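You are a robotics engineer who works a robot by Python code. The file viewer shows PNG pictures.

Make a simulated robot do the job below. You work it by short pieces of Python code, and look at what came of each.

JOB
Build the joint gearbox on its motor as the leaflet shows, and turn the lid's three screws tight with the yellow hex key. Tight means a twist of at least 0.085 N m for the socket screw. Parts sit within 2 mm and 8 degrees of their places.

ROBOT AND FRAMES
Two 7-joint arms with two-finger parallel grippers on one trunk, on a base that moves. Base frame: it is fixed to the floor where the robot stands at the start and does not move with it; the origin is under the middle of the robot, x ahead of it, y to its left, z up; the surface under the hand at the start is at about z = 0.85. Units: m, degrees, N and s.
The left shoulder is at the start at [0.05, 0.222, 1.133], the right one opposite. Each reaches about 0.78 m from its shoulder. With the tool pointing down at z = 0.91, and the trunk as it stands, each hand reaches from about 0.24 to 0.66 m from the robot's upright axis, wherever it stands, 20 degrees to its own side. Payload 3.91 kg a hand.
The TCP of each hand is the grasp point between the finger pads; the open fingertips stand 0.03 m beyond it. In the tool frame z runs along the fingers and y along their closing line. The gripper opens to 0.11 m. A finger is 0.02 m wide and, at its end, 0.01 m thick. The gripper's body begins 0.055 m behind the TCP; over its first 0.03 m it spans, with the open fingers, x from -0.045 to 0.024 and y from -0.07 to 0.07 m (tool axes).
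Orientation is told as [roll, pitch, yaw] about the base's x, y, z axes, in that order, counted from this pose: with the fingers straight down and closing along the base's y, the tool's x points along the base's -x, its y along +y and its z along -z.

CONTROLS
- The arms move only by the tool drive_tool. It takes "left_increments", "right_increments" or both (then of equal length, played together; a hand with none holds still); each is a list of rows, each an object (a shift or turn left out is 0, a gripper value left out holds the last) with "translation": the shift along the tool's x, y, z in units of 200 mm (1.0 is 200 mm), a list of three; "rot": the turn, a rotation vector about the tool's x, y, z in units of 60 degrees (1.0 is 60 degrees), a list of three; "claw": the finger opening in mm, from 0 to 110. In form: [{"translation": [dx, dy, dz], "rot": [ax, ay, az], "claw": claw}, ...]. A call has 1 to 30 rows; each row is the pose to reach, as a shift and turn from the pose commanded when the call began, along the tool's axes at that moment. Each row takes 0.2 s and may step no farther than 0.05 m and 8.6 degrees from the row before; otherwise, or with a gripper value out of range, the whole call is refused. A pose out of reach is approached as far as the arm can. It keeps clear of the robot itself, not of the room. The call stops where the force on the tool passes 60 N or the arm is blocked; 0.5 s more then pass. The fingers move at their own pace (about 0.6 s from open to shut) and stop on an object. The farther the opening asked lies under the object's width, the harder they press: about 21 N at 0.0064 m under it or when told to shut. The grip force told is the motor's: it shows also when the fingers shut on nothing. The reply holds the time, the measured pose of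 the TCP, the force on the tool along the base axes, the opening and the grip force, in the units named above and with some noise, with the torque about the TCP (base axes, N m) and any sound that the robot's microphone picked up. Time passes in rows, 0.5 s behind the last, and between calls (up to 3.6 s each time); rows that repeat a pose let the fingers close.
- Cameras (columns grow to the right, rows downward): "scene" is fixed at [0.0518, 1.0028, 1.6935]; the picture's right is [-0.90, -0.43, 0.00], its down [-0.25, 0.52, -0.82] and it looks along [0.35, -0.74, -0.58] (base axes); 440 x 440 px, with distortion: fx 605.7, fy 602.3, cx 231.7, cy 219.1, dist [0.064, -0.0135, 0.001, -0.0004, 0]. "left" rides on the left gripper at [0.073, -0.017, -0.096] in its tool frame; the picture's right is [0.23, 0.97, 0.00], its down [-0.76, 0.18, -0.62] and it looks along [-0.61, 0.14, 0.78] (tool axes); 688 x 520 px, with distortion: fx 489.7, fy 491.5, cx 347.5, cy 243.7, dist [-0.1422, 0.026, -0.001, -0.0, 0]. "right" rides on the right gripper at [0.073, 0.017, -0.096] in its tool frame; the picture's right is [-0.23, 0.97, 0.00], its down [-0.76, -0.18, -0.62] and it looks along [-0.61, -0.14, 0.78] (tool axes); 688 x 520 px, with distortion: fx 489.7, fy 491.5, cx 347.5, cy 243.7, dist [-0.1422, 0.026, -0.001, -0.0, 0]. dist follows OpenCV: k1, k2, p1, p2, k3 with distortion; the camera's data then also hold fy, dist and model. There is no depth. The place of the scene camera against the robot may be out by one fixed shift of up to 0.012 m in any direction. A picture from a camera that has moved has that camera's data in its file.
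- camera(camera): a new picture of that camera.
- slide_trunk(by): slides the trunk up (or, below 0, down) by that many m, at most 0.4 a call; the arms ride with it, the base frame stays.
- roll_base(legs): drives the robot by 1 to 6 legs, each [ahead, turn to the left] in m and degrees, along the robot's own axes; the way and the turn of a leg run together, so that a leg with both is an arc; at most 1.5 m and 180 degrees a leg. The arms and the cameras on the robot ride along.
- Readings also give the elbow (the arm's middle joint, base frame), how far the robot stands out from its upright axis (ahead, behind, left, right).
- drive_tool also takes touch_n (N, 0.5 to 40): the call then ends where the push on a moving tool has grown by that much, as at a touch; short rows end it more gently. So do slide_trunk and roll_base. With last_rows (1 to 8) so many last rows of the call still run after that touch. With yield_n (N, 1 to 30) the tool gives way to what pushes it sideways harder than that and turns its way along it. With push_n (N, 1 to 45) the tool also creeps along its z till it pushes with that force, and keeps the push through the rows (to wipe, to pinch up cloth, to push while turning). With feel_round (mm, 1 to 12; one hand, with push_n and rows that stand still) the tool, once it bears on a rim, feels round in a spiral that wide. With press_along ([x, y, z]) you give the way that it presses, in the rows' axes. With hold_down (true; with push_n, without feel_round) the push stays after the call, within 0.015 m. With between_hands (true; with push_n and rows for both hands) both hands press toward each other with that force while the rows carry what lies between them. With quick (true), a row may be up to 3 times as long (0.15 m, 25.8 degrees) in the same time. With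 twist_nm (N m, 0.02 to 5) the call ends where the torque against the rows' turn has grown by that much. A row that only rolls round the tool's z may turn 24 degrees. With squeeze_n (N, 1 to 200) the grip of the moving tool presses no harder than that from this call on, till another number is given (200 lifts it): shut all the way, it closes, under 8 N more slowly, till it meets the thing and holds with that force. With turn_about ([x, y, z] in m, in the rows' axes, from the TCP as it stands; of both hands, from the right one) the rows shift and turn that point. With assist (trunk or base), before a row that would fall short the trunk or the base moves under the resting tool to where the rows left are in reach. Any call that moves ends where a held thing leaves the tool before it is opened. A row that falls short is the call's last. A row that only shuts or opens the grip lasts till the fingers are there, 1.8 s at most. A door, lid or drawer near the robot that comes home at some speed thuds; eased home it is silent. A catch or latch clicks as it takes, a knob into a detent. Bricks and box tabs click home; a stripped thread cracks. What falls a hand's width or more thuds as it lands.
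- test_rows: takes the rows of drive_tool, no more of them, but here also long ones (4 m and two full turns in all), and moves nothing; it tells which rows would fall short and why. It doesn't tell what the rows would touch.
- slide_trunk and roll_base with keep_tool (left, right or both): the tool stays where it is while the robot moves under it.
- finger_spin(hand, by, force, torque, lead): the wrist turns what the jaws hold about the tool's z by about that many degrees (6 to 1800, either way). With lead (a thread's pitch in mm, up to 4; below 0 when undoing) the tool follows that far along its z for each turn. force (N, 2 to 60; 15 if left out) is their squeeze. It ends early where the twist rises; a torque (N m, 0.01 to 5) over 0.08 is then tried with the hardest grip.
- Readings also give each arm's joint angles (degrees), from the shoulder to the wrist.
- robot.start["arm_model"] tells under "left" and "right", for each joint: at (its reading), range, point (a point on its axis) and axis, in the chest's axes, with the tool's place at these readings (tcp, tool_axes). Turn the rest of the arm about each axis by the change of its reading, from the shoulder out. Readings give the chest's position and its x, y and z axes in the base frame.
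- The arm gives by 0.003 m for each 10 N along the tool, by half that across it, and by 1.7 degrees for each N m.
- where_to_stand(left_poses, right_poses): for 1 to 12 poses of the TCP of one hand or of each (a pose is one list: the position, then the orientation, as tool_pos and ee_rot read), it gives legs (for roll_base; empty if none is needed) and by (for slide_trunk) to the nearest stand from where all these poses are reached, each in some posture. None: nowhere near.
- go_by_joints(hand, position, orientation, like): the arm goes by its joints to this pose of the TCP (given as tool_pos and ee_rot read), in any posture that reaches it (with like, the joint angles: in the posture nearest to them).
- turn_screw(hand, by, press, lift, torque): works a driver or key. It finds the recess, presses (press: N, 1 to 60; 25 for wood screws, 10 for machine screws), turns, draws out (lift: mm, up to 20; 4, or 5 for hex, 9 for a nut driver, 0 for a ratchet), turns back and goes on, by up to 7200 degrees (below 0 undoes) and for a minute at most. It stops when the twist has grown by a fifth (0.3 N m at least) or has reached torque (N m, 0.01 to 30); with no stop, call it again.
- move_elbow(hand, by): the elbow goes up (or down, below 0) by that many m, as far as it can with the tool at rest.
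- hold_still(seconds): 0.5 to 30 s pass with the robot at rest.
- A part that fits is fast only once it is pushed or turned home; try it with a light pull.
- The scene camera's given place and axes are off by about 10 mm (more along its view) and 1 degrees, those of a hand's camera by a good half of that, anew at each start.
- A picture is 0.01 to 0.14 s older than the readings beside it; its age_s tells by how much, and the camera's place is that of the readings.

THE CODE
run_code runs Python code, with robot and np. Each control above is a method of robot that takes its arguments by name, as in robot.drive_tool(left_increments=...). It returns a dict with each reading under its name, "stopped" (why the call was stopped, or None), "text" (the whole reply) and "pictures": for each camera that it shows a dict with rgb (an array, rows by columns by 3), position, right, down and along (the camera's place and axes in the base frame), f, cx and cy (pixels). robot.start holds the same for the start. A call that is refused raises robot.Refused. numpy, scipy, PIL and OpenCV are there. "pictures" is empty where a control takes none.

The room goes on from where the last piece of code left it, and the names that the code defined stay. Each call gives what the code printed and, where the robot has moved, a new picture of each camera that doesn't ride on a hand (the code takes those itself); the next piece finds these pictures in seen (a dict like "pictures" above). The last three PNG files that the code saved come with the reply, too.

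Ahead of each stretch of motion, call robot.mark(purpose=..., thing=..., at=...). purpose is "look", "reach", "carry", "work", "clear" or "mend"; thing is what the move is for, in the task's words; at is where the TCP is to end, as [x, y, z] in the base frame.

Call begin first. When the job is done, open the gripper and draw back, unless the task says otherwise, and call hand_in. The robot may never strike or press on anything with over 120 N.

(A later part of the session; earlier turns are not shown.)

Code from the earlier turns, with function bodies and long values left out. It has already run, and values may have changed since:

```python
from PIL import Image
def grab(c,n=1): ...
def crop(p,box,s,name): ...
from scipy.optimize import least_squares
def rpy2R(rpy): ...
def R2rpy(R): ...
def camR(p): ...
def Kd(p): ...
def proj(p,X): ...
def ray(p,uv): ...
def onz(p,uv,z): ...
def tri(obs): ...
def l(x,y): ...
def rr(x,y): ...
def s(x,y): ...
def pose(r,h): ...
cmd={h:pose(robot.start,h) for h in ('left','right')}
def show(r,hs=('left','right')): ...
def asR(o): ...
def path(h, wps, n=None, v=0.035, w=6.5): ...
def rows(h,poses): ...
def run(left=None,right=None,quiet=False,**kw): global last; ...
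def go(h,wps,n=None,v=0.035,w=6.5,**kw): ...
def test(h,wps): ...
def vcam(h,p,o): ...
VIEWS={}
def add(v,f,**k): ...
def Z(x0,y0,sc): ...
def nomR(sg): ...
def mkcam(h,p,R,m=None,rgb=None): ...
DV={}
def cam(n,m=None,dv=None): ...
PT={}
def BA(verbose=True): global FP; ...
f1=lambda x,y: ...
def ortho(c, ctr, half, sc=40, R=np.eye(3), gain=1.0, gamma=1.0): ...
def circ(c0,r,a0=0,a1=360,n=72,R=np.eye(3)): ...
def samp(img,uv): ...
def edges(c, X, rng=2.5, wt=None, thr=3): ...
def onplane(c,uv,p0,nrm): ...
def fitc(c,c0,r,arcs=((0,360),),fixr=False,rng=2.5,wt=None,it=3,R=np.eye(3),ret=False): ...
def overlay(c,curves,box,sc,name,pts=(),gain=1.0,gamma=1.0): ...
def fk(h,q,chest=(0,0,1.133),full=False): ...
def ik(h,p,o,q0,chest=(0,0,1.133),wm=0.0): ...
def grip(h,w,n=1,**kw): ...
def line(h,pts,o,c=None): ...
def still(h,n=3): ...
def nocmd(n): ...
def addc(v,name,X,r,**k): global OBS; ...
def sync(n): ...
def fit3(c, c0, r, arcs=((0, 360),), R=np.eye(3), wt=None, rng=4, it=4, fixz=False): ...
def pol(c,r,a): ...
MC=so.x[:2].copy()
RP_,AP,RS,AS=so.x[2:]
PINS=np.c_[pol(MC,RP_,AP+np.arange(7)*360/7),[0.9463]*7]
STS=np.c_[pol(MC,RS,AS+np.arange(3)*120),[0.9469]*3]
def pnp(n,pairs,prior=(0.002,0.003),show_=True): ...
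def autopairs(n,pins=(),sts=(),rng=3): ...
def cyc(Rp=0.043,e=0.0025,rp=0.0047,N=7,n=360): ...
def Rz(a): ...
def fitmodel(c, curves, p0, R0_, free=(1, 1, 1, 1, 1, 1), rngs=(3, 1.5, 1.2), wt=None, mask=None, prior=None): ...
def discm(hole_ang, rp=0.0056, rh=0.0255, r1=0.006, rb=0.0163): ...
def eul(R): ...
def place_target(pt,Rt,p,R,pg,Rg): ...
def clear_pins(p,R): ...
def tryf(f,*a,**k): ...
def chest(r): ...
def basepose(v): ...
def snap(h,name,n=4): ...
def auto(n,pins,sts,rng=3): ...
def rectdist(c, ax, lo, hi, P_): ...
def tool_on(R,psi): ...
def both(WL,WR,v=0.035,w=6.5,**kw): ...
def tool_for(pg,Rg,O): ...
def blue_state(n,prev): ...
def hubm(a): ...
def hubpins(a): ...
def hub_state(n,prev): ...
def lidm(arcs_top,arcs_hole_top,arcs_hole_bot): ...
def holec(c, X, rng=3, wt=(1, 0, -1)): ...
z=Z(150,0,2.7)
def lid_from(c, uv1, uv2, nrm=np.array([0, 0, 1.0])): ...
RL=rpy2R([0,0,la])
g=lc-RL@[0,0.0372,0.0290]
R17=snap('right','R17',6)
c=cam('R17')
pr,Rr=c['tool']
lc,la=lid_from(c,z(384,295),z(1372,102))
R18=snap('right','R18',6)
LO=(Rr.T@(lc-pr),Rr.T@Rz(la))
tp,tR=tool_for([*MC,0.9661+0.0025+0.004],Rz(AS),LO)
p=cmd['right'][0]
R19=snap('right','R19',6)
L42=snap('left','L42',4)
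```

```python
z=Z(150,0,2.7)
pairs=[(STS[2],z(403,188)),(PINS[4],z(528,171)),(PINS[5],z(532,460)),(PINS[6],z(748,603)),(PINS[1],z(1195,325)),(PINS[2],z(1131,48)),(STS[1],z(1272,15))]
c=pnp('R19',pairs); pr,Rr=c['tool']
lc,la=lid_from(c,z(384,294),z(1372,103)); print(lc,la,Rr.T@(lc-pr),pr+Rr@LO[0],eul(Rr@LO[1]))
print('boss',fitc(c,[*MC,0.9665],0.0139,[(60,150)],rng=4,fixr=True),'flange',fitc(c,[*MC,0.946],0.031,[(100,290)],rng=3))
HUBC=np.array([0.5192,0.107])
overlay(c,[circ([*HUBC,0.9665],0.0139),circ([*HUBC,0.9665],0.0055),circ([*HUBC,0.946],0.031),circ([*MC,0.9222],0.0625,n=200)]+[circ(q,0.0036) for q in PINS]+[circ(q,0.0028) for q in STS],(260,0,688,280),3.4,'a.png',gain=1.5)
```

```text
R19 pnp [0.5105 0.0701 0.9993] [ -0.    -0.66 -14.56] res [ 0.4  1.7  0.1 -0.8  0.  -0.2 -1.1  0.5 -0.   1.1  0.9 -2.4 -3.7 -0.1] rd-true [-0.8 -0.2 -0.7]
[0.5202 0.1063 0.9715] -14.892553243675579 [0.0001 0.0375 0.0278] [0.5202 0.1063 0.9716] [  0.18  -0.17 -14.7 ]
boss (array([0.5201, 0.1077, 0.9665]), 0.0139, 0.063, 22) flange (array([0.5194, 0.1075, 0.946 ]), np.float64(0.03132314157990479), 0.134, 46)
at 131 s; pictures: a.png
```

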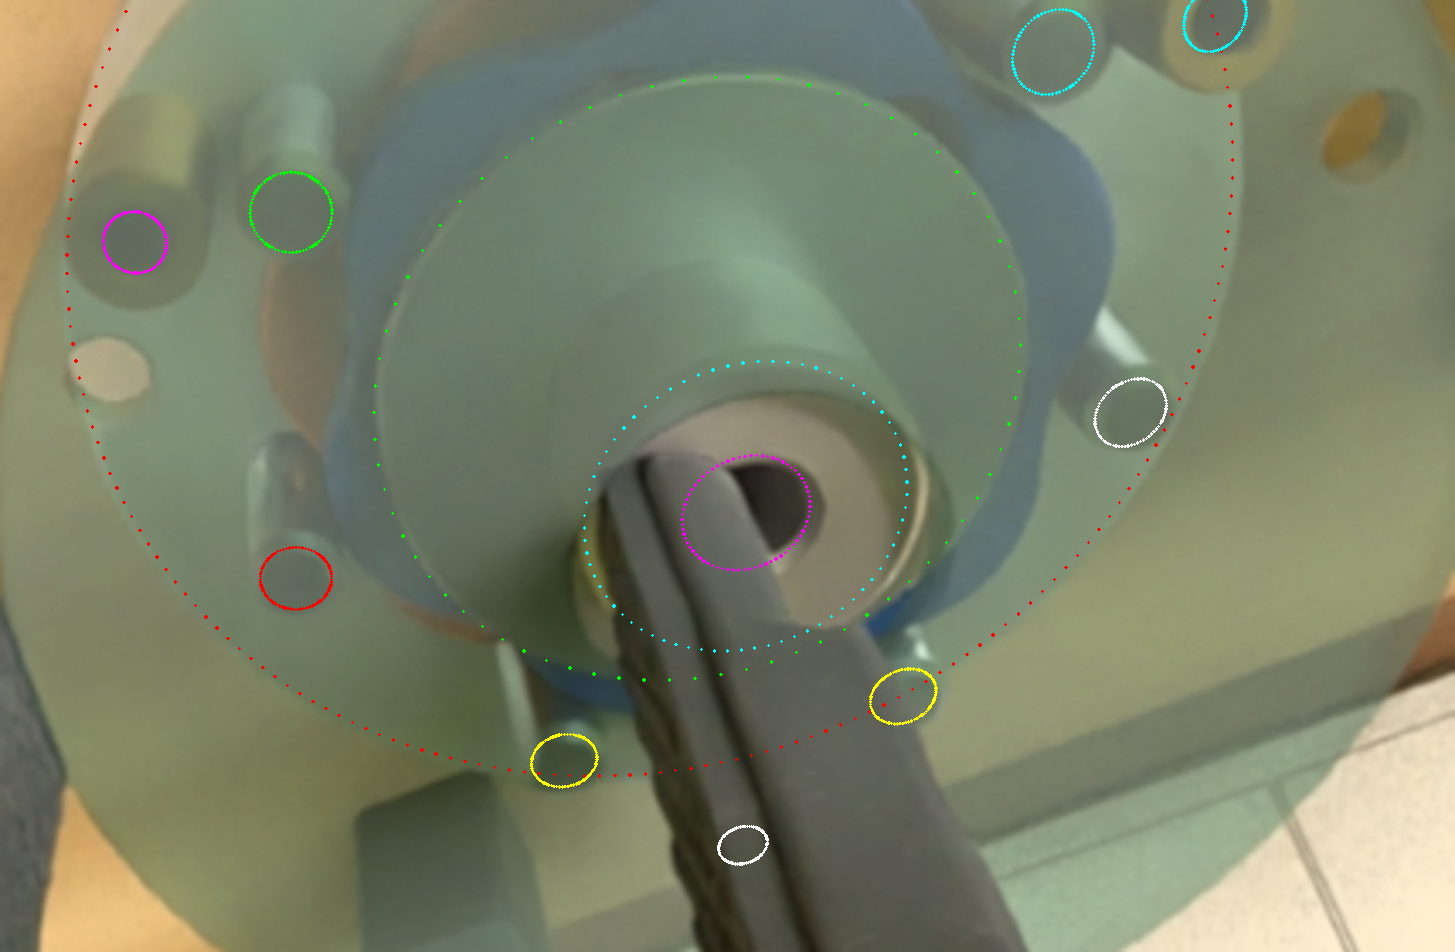

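```python
def edgepnp(n,curves,rngs=(4,2,1.3),prior=(0.003,0.003),wt=None,show_=True,thr=2.0):
    DV.setdefault(n,np.zeros(6))
    for rg_ in rngs:
        c=cam(n); A=[];U=[];N=[]
        for X in curves:
            uv=proj(c,X); t=np.gradient(uv,axis=0); nr=np.c_[t[:,1],-t[:,0]]; nr/=np.linalg.norm(nr,axis=1,keepdims=True)
            d=np.arange(-rg_-.5,rg_+.51,0.1); S=samp(c['rgb'],uv[:,None]+d[None,:,None]*nr[:,None]); Gd=S[:,10:]-S[:,:-10]; dd=d[5:-5]
            g=np.linalg.norm(Gd,axis=2); i=g.argmax(1)
            ok=(i>0)&(i<len(dd)-1)&(g.max(1)>thr)&(uv[:,0]>4)&(uv[:,0]<683)&(uv[:,1]>4)&(uv[:,1]<515)
            A.append(X[ok]);U.append((uv+dd[i,None]*nr)[ok]);N.append(nr[ok])
        A,U,N=map(np.vstack,(A,U,N))
        so=least_squares(lambda d:np.r_[((proj(cam(n,dv=d),A)-U)*N).sum(1)/0.6,d[:3]/prior[0],d[3:]/prior[1]],DV[n],loss='cauchy',x_scale=1e-3); DV[n]=so.x
    c=cam(n)
    if show_: print(n,'edge',c['tool'][0],R2rpy(c['tool'][1]).round(2),'med',(np.median(np.abs(so.fun))*0.6).round(2),len(A))
    return c
MCUR=[circ(PINS[i],0.0036,n=24) for i in (1,4,5,6)]+[circ(STS[i],0.0028,n=24) for i in (1,2)]+[circ(STS[i],0.006,-80,60,n=20) for i in (1,2)]+[circ([*MC,0.9222],0.0626,50,100,n=40),circ([*MC,0.9222],0.0626,235,305,n=50)]
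c=edgepnp('R19',MCUR); pr,Rr=c['tool']
lc,la=lid_from(c,z(384,294),z(1372,103)); print(lc,la)
for zz in (0.9665,0.9675): print('boss',fitc(c,[*MC,zz],0.0139,[(60,150)],rng=4,fixr=True))
print('flange',fitc(c,[*MC,0.946],0.031,[(100,290)],rng=3))
overlay(c,[circ([*MC,0.9672],0.0139),circ([*MC,0.9672],0.0055),circ([*MC,0.946],0.031),circ([*MC,0.9222],0.0625,n=200)]+[circ(q,0.0036) for q in PINS]+[circ(q,0.0028) for q in STS],(260,0,688,280),3.4,'a.png',gain=1.5)
```

```text
R19 edge [0.5107 0.0698 0.9976] [  0.02  -0.87 -14.35] med 0.36 224
[0.5203 0.1061 0.9697] -14.694260438200466
boss (array([0.5192, 0.1073, 0.9665]), 0.0139, 0.069, 22)
boss (array([0.5187, 0.1071, 0.9675]), 0.0139, 0.074, 22)
flange (array([0.5187, 0.1073, 0.946 ]), np.float64(0.030923867981956347), 0.145, 47)
at 131 s; pictures: a.png
```

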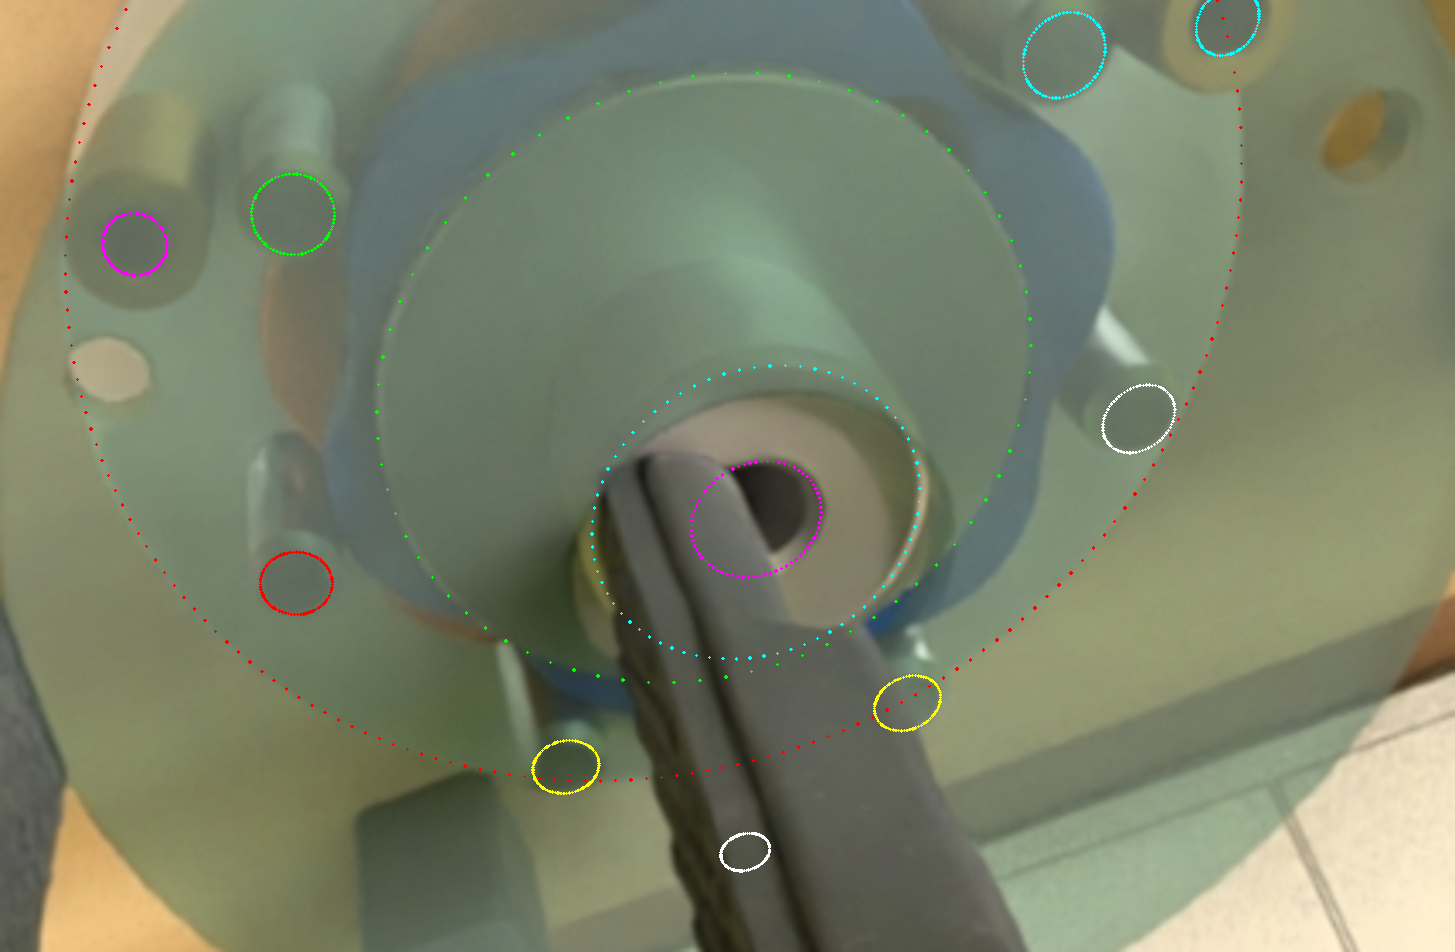

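```python
def lid_step(n,prev,gain=1.0,dz=0.0):
    global pr,Rr,lc,la
    cmd['right']=(pr.copy(),Rr.copy())
    dR=Rz(AS-la); g=np.array([*MC,lc[2]+dz])+dR@(pr-lc); g=pr+(g-pr)*gain
    r=run(right=[((pr+g)/2,dR@Rr,None),(g,dR@Rr,None)])
    v=snap('right',n,6); DV[n]=np.r_[g-v['bp'][0],DV[prev][3:]]
    c=edgepnp(n,MCUR,rngs=(5,3,1.5)); pr,Rr=c['tool']
    lc,la=lid_from(c,holec(c,pr+Rr@(LO[0]+LO[1]@(Rz(240)@[.055,0,0])),4),holec(c,pr+Rr@(LO[0]+LO[1]@(Rz(120)@[.055,0,0])),5))
    print('auto',lc,la); lc,la=lid_from(c,z(384,294),z(1372,103)); print('fixed',lc,la,(lc[:2]-MC)*1e3)
    overlay(c,[circ([*MC,0.9672],0.0139),circ(lc+[0,0,0.002],0.0155),circ([*MC,0.946],0.031),circ([*MC,0.9222],0.0625,n=200)]+[circ(q,0.0036) for q in PINS]+[circ(q,0.0028) for q in STS],(260,0,688,280),3.2,'a.png',gain=1.5)
lid_step('R20','R19',dz=0.0003)
```

```text
t 131.5 stopped: None
  right [0.5094, 0.0712, 0.9986] [0.2, -0.5, -14.0] F [0.2, 0.0, 0.9] T [-0.02, -0.04, 0.01] w 0.0498 g 20.9 q [100.8, 0.4, -95.2, 77.7, -79.0, 87.4, -89.5]
R20 pose [0.5096 0.0712 0.9977] [  0.11  -0.54 -13.99] minus cmd [ 0.2  0.2 -0.1] chest z 1.1431
R20 edge [0.5098 0.0712 0.9975] [  0.11  -0.79 -13.82] med 0.48 223
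auto [0.5193 0.1077 0.9697] -14.162567336127871
fixed [0.5191 0.1076 0.9698] -14.198792624218491 [0.2677 0.2921]
at 132 s; pictures: scene, a.png
```

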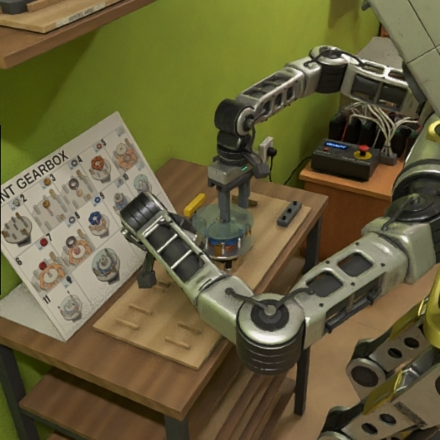

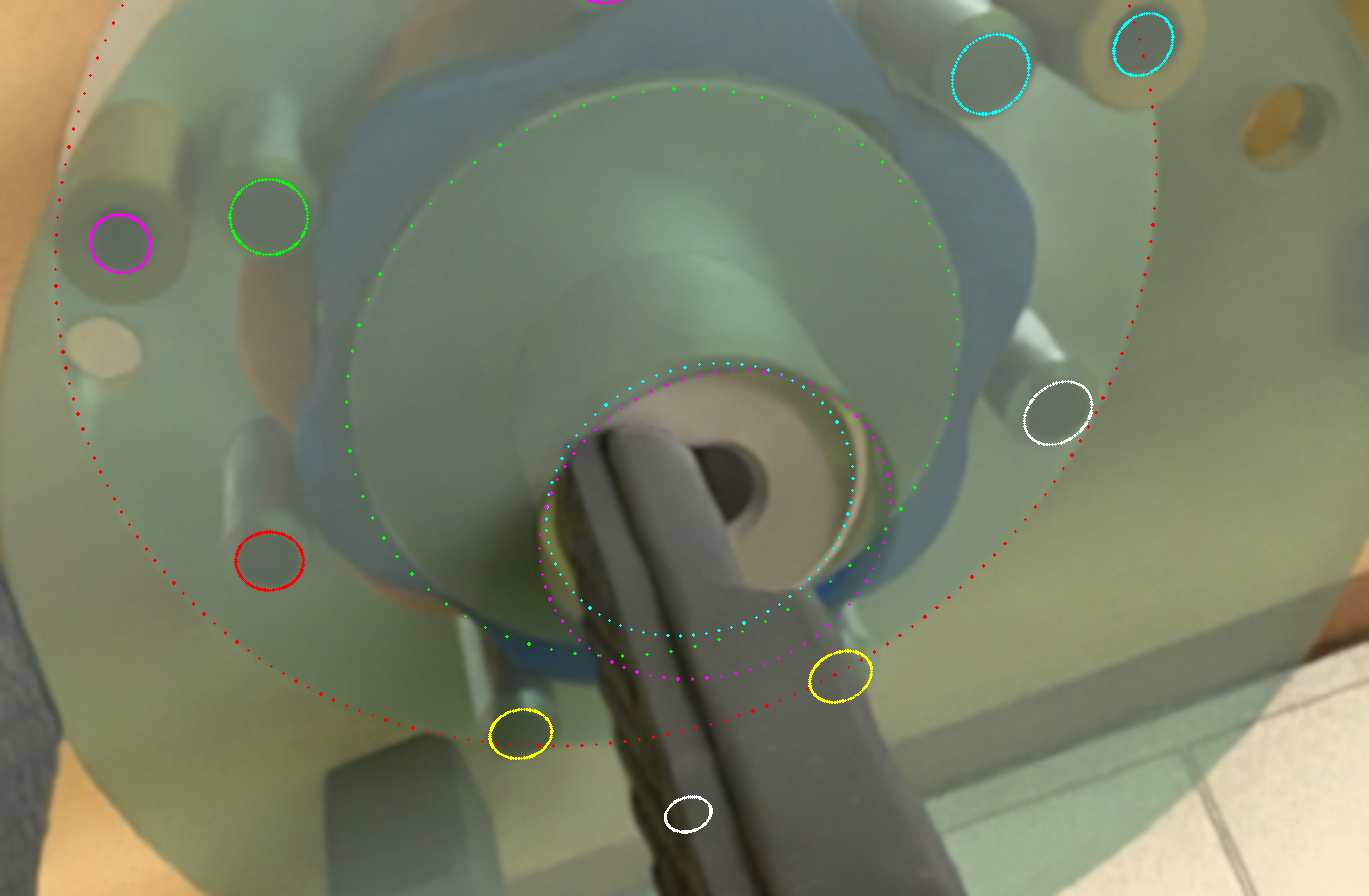

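```python
cmd['right']=(pr.copy(),Rr.copy())
robot.mark(purpose='clear',thing='lid',at=pr.tolist())
r=grip('right',58); print([l for l in r['text'].split('\n') if 'sound' in l])
R21=snap('right','R21',6); crop(R21,(200,0,688,300),3,'a.png')
L43=snap('left','L43',4); crop(L43,(170,130,450,370),4.5,'b.png')
```

```text
t 132.1 stopped: None
  right [0.5095, 0.0713, 0.9986] [0.2, -0.5, -14.0] F [0.1, 0.1, 0.6] T [0.02, 0.03, -0.01] w 0.0578 g 0.1 q [100.8, 0.4, -95.2, 77.7, -79.0, 87.4, -89.5]
[]
R21 pose [0.5096 0.0713 0.9977] [  0.12  -0.54 -13.99] minus cmd [-0.2  0.1  0.2] chest z 1.1431
L43 pose [0.5241 0.261  0.9902] [  5.53 -34.39 -98.97] minus cmd [-0.9 -1.   0.2] chest z 1.1431
at 132 s; pictures: scene, a.png, b.png
```

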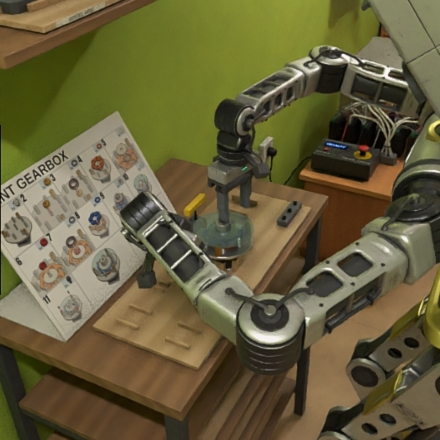

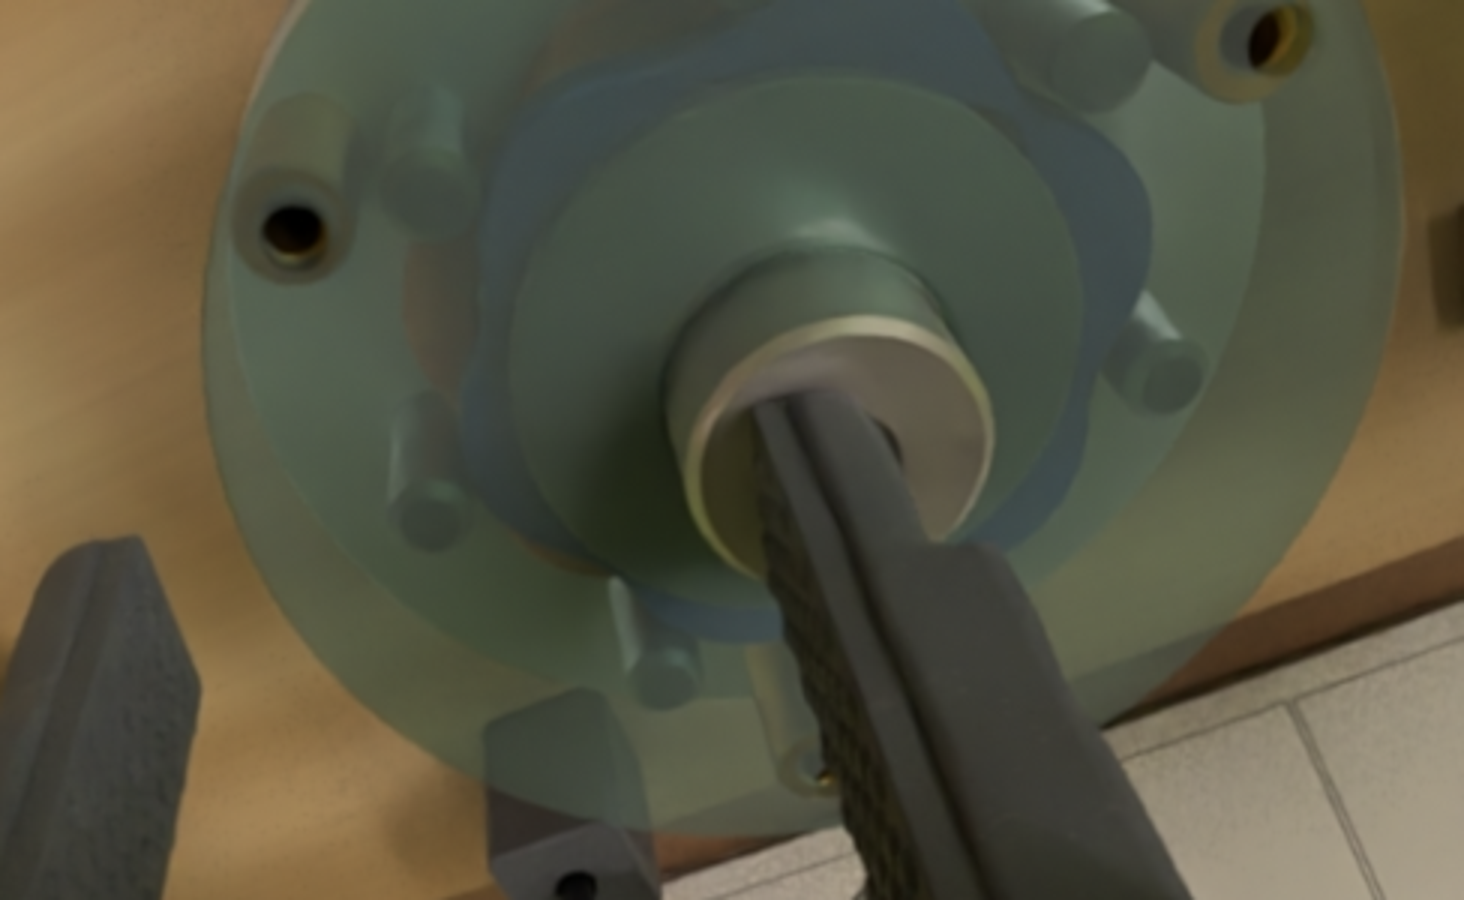

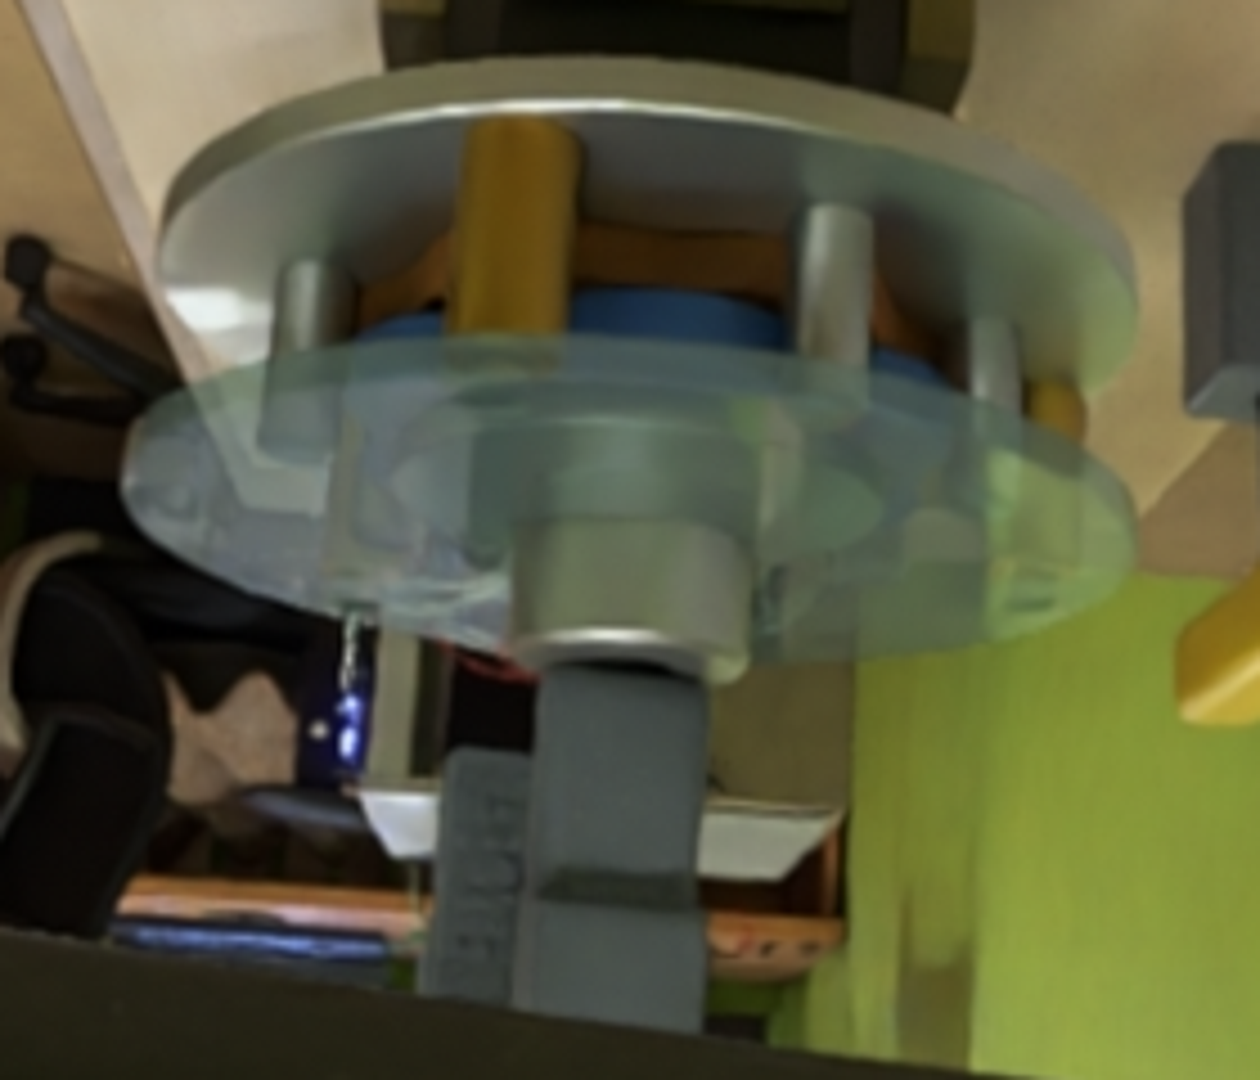

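```python
Image.fromarray(VIEWS['R21']['rgb']).resize((1376,1040),Image.BICUBIC).save('a.png')
Image.fromarray(VIEWS['L43']['rgb']).resize((1376,1040),Image.BICUBIC).save('b.png')
Image.fromarray(VIEWS['R12']['rgb']).resize((1376,1040),Image.BICUBIC).save('c.png')
```

```text
at 132 s; pictures: a.png, b.png, c.png
```

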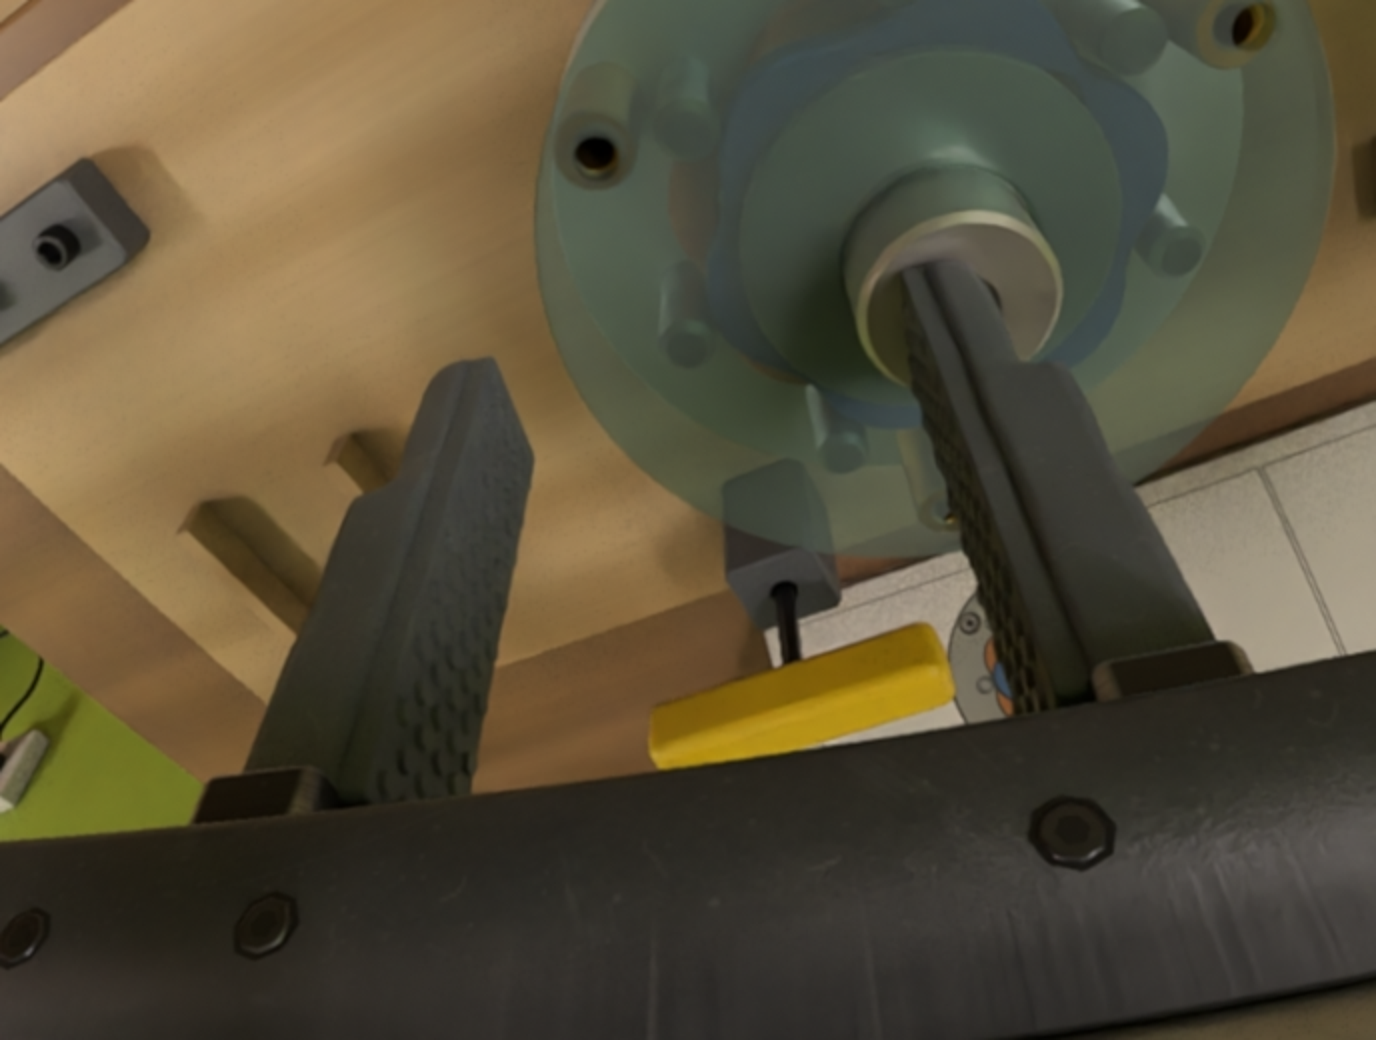

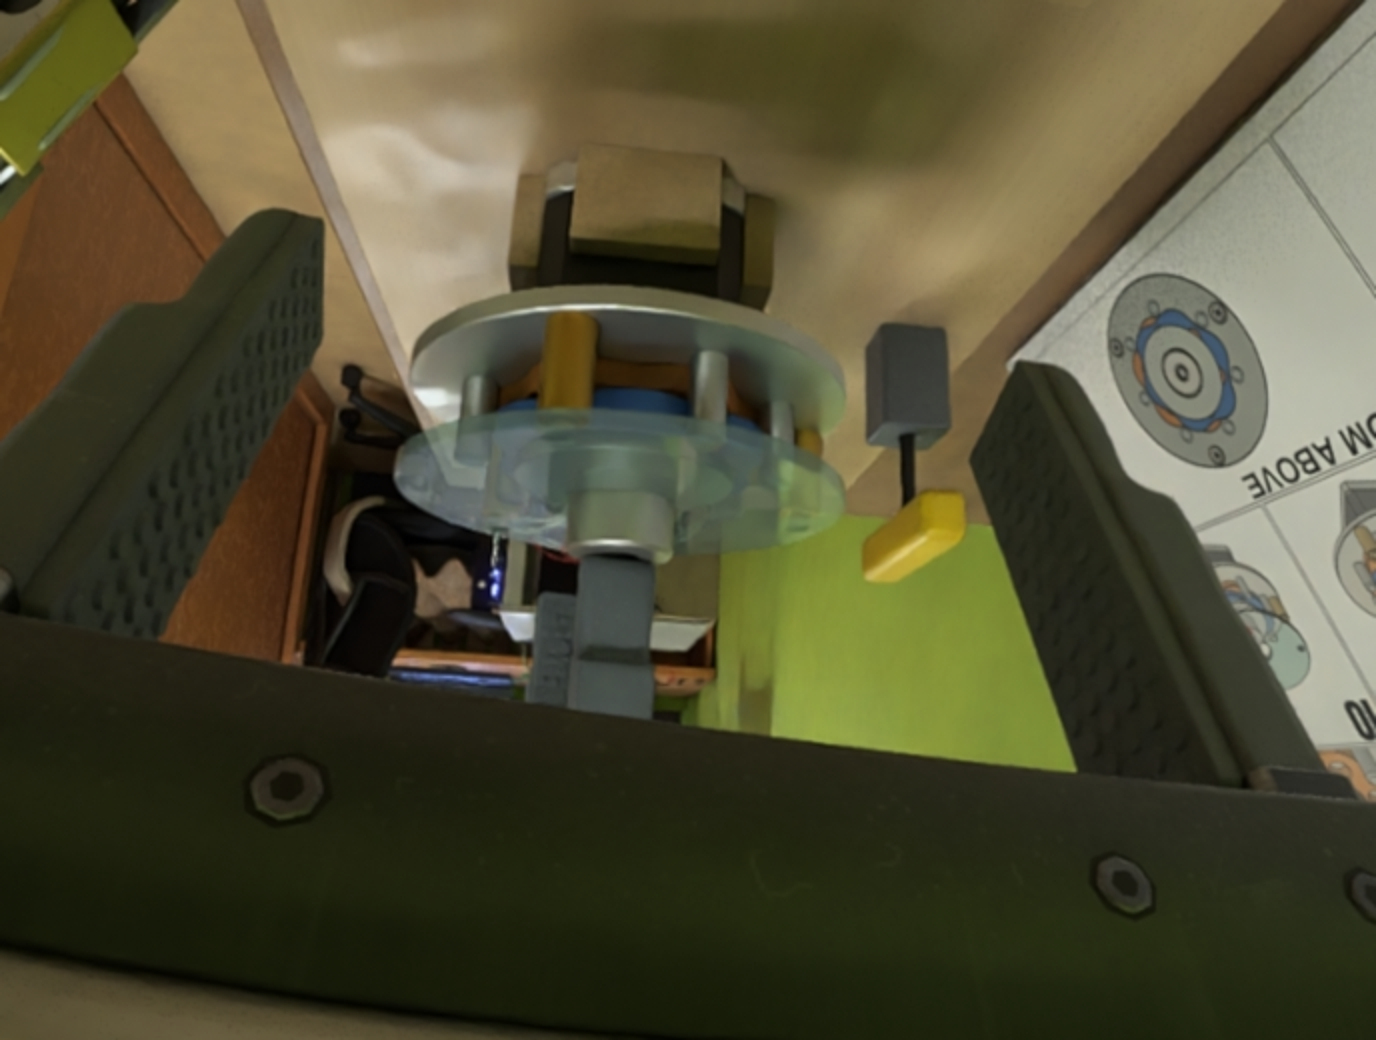

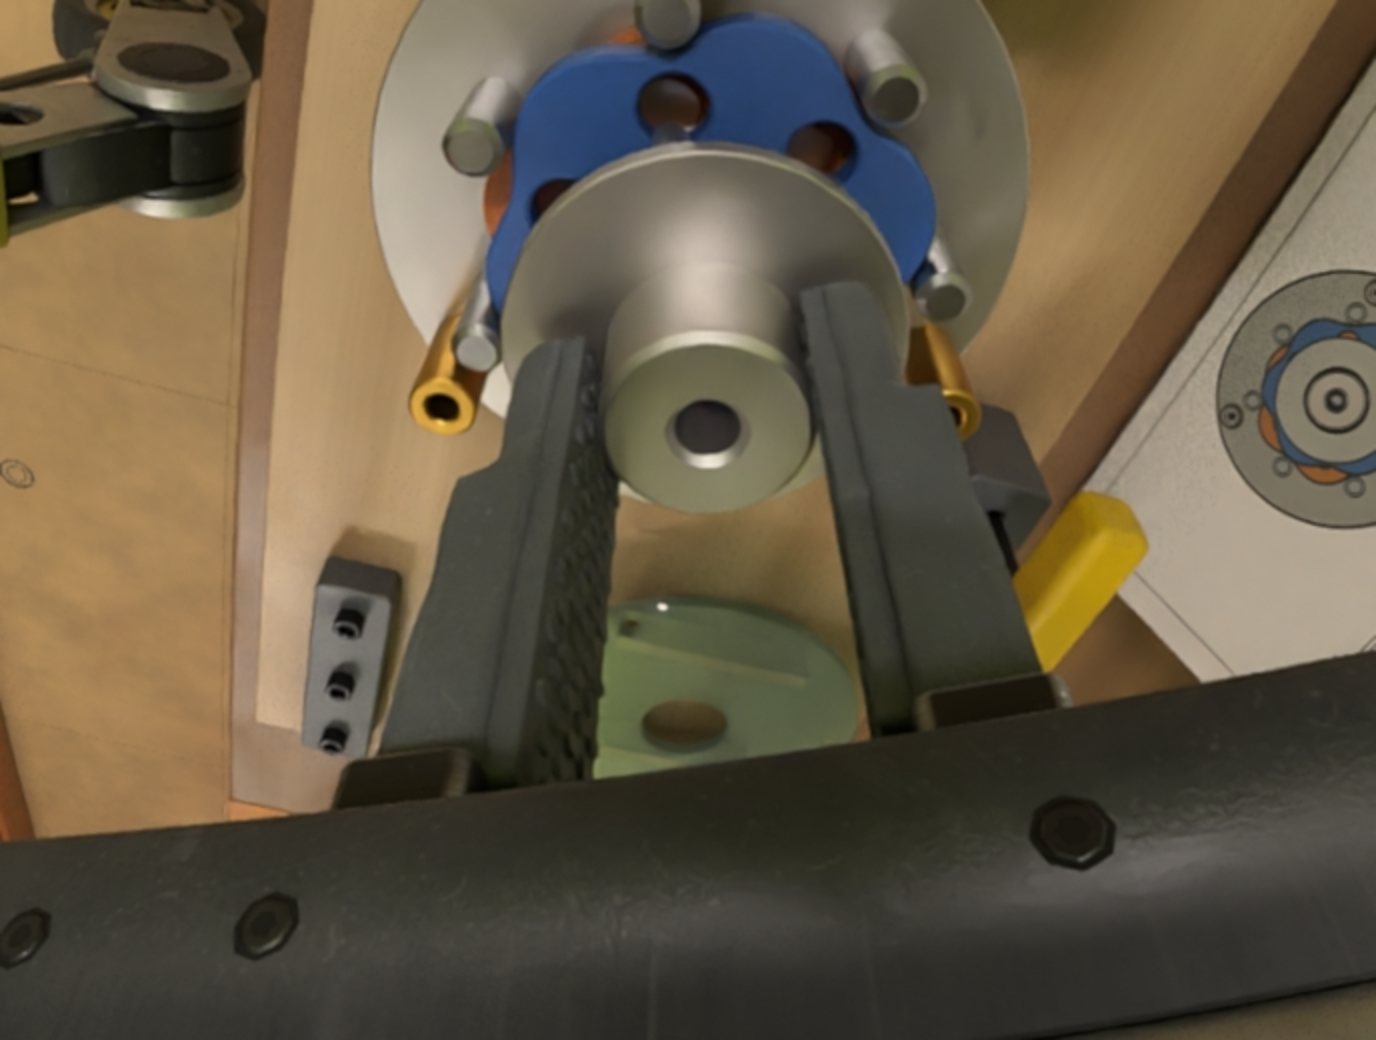

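```python
DV['R21']=DV['R20'].copy(); c=edgepnp('R21',MCUR)
cur=[]
for s in STS:
    cur+= [circ(s,0.0028,n=30),circ(s+[0,0,0.005],0.0033,n=30),circ(s,0.006,n=30)]
cur.append(circ(np.r_[MC[:2],0.9519],0.0625,n=200))
overlay(c,cur,(260,30,340,110),12,'a.png',gain=1.5)
overlay(c,cur,(580,0,660,60),12,'b.png',gain=1.5)
SC0=np.array([[0.455,-0.079,0.88],[0.455,-0.113,0.88],[0.455,-0.148,0.88]])
for n in VIEWS:
    if n[0]=='S': continue
    try:
        cc=cam(n); uv=proj(cc,SC0); dep=(SC0-cc['position'])@cc['along']
        ok=(uv[:,0]>0)&(uv[:,0]<688)&(uv[:,1]>0)&(uv[:,1]<420)&(dep>0)
        if ok.any(): print(n,uv.round().tolist(),dep.round(2),n in DV)
    except Exception as e: print(n,e)
print(list(PT.keys()))
```

```text
R21 edge [0.51   0.0713 0.9975] [  0.11  -0.75 -13.85] med 0.34 225
R0 [[341.0, 75.0], [299.0, 85.0], [258.0, 95.0]] [0.38 0.39 0.39] True
R1 [[341.0, 76.0], [300.0, 85.0], [259.0, 95.0]] [0.38 0.39 0.39] False
R3 [[109.0, 295.0], [139.0, 345.0], [165.0, 388.0]] [0.21 0.23 0.25] True
R4 [[73.0, 363.0], [111.0, 413.0], [143.0, 454.0]] [0.17 0.2  0.22] False
R5 [[175.0, 341.0], [172.0, 371.0], [169.0, 398.0]] [0.31 0.33 0.35] True
R6 [[163.0, 362.0], [161.0, 392.0], [159.0, 419.0]] [0.3  0.32 0.34] True
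R7 [[161.0, 370.0], [159.0, 400.0], [157.0, 427.0]] [0.29 0.31 0.33] True
R8 [[161.0, 373.0], [159.0, 402.0], [158.0, 429.0]] [0.29 0.31 0.33] True
R9 [[261.0, 221.0], [237.0, 273.0], [216.0, 318.0]] [0.21 0.23 0.25] False
R10 [[232.0, 284.0], [207.0, 337.0], [186.0, 381.0]] [0.18 0.2  0.22] False
R11 [[235.0, 285.0], [210.0, 338.0], [189.0, 382.0]] [0.18 0.2  0.22] False
L33 [[182.0, 349.0], [183.0, 380.0], [185.0, 407.0]] [0.3  0.33 0.35] True
L34 [[184.0, 353.0], [185.0, 384.0], [186.0, 411.0]] [0.31 0.33 0.35] True
L35 [[183.0, 357.0], [184.0, 388.0], [186.0, 414.0]] [0.3  0.33 0.35] True
L36 [[181.0, 357.0], [183.0, 387.0], [184.0, 414.0]] [0.3  0.32 0.35] True
L37 [[181.0, 357.0], [182.0, 388.0], [183.0, 415.0]] [0.3  0.32 0.34] True
Rw [[315.0, 113.0], [284.0, 174.0], [258.0, 228.0]] [0.21 0.23 0.25] False
R12 [[173.0, 315.0], [170.0, 346.0], [167.0, 374.0]] [0.32 0.34 0.36] True
L38 [[247.0, 227.0], [250.0, 237.0], [253.0, 247.0]] [0.47 0.5  0.54] True
R13 [[173.0, 330.0], [170.0, 362.0], [168.0, 390.0]] [0.31 0.33 0.35] True
L39 [[248.0, 227.0], [252.0, 237.0], [255.0, 247.0]] [0.47 0.5  0.54] False
R14 [[162.0, 344.0], [160.0, 376.0], [158.0, 403.0]] [0.3  0.32 0.34] True
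L40 [[248.0, 227.0], [252.0, 237.0], [255.0, 247.0]] [0.47 0.5  0.54] False
L41 [[248.0, 226.0], [252.0, 237.0], [255.0, 246.0]] [0.47 0.5  0.54] False
R19 [[28.0, 125.0], [-13.0, 155.0], [-48.0, 183.0]] [0.22 0.23 0.24] True
L42 [[248.0, 227.0], [252.0, 237.0], [255.0, 246.0]] [0.47 0.5  0.54] False
R20 [[25.0, 125.0], [-15.0, 155.0], [-51.0, 182.0]] [0.22 0.23 0.24] True
R21 [[25.0, 125.0], [-15.0, 155.0], [-51.0, 183.0]] [0.22 0.23 0.24] True
L43 [[248.0, 227.0], [252.0, 237.0], [255.0, 246.0]] [0.47 0.5  0.54] False
['b0', 'b1', 'b2', 'b3', 'b4', 'b5', 'bc', 'brassH', 'cornerF', 'cornerN', 'hubH', 'lfBL', 'lfBR', 'lidc', 'o0', 'o1', 'o2', 'o3', 'o4', 'o5', 'oc', 'pinF', 'pinN', 'redH', 'stA', 'stB', 'white', 'stC', 'brg1', 'brg2', 'cornerRF', 'lh0', 'lh1', 'lh2', 'shaft', 'keyH', 'p0', 'p2', 'p4', 'p5']
at 132 s; pictures: a.png, b.png
```

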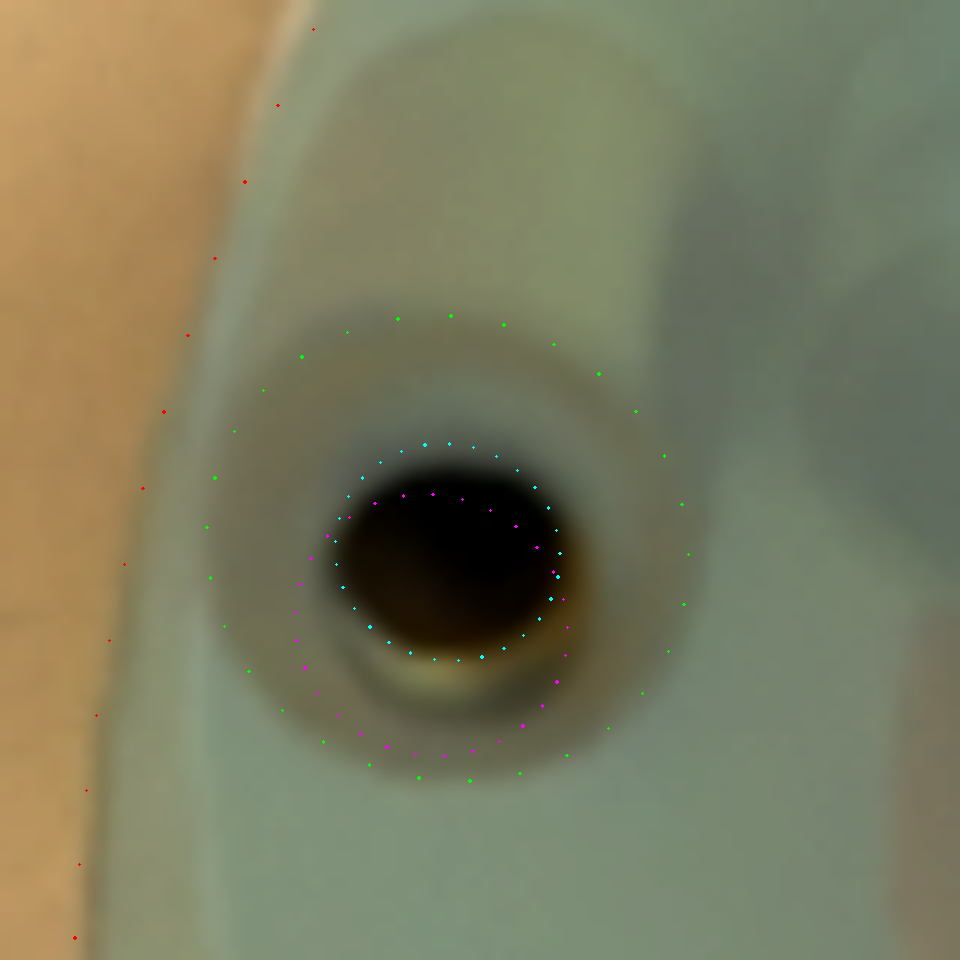

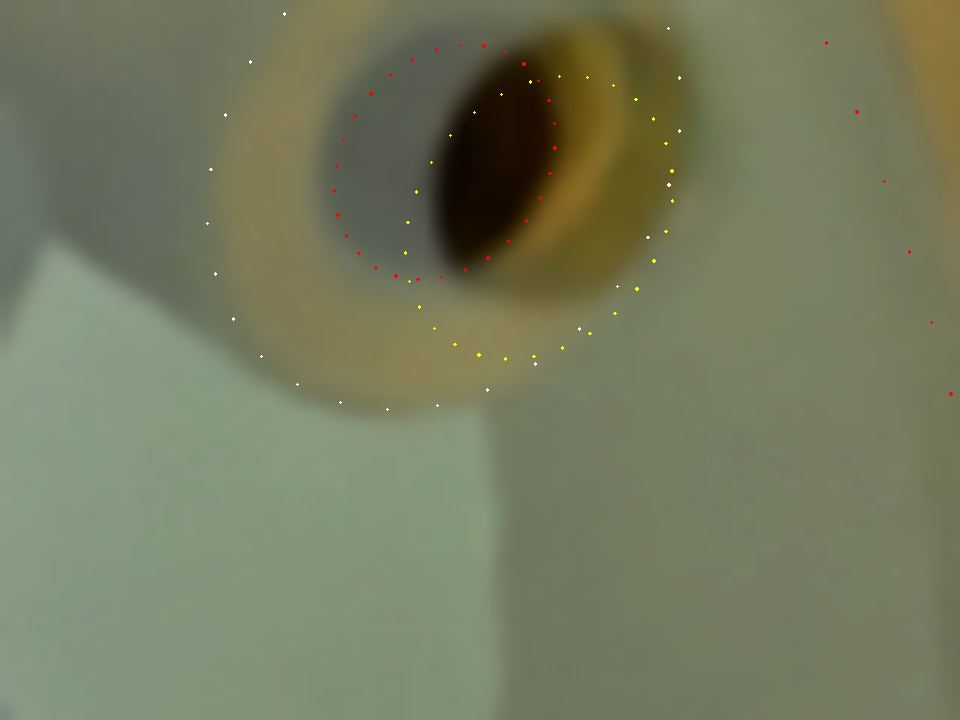

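```python
uB=np.array([260+465/12-.5,30+592/12-.5]); uA=np.array([580+562/12-.5,160/12-.5])
for t in (0.003,0.004,0.005,0.006):
    b=onz(c,uB,0.9469+t); a=onz(c,uA,0.9469+t)
    cc,r,rms,nn=fitc(c,np.r_[MC[:2],0.9469+t],0.0625,arcs=((-110,-50),(40,75)),fixr=False,rng=3)
    print(t,'B',((b-STS[2])*1e3).round(2),'A',((a-STS[1])*1e3).round(2),'dist',np.linalg.norm(a-b),0.055*3**.5,'rim',((cc[:2]-MC[:2])*1e3).round(2),r,rms)
ims=[]
for n,box in (('R10',(170,250,270,410)),('R3',(80,265,200,420)),('R0',(240,50,360,120)),('Rw',(230,80,350,250))):
    im=Image.fromarray((np.clip(VIEWS[n]['rgb']/255*1.5,0,1)**.8*255).astype(np.uint8)).crop(box); im=im.resize((im.width*7,im.height*7),Image.BICUBIC); ims.append(im)
W=Image.new('RGB',(700+840,1120)); W.paste(ims[0],(0,0)); W.paste(ims[1],(700,0)); W.save('a.png')
ims[2].save('b.png'); ims[3].save('c.png')
```

```text
0.003 B [0.2  0.65 3.  ] A [-0.25  1.59  3.  ] dist 0.09609625594997036 0.09526279441628825 rim [0.7  0.99] 0.06364142639936371 0.076
0.004 B [-0.09  0.9   4.  ] A [-0.71  1.18  4.  ] dist 0.0954091506826082 0.09526279441628825 rim [0.12 0.98] 0.06319758114255995 0.085
0.005 B [-0.38  1.16  5.  ] A [-1.17  0.77  5.  ] dist 0.09472204541524608 0.09526279441628825 rim [-0.51  0.98] 0.06278104321009745 0.088
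0.006 B [-0.67  1.42  6.  ] A [-1.62  0.36  6.  ] dist 0.09403494014788394 0.09526279441628825 rim [-1.09  0.96] 0.062326804225521795 0.085
at 132 s; pictures: a.png, b.png, c.png
```

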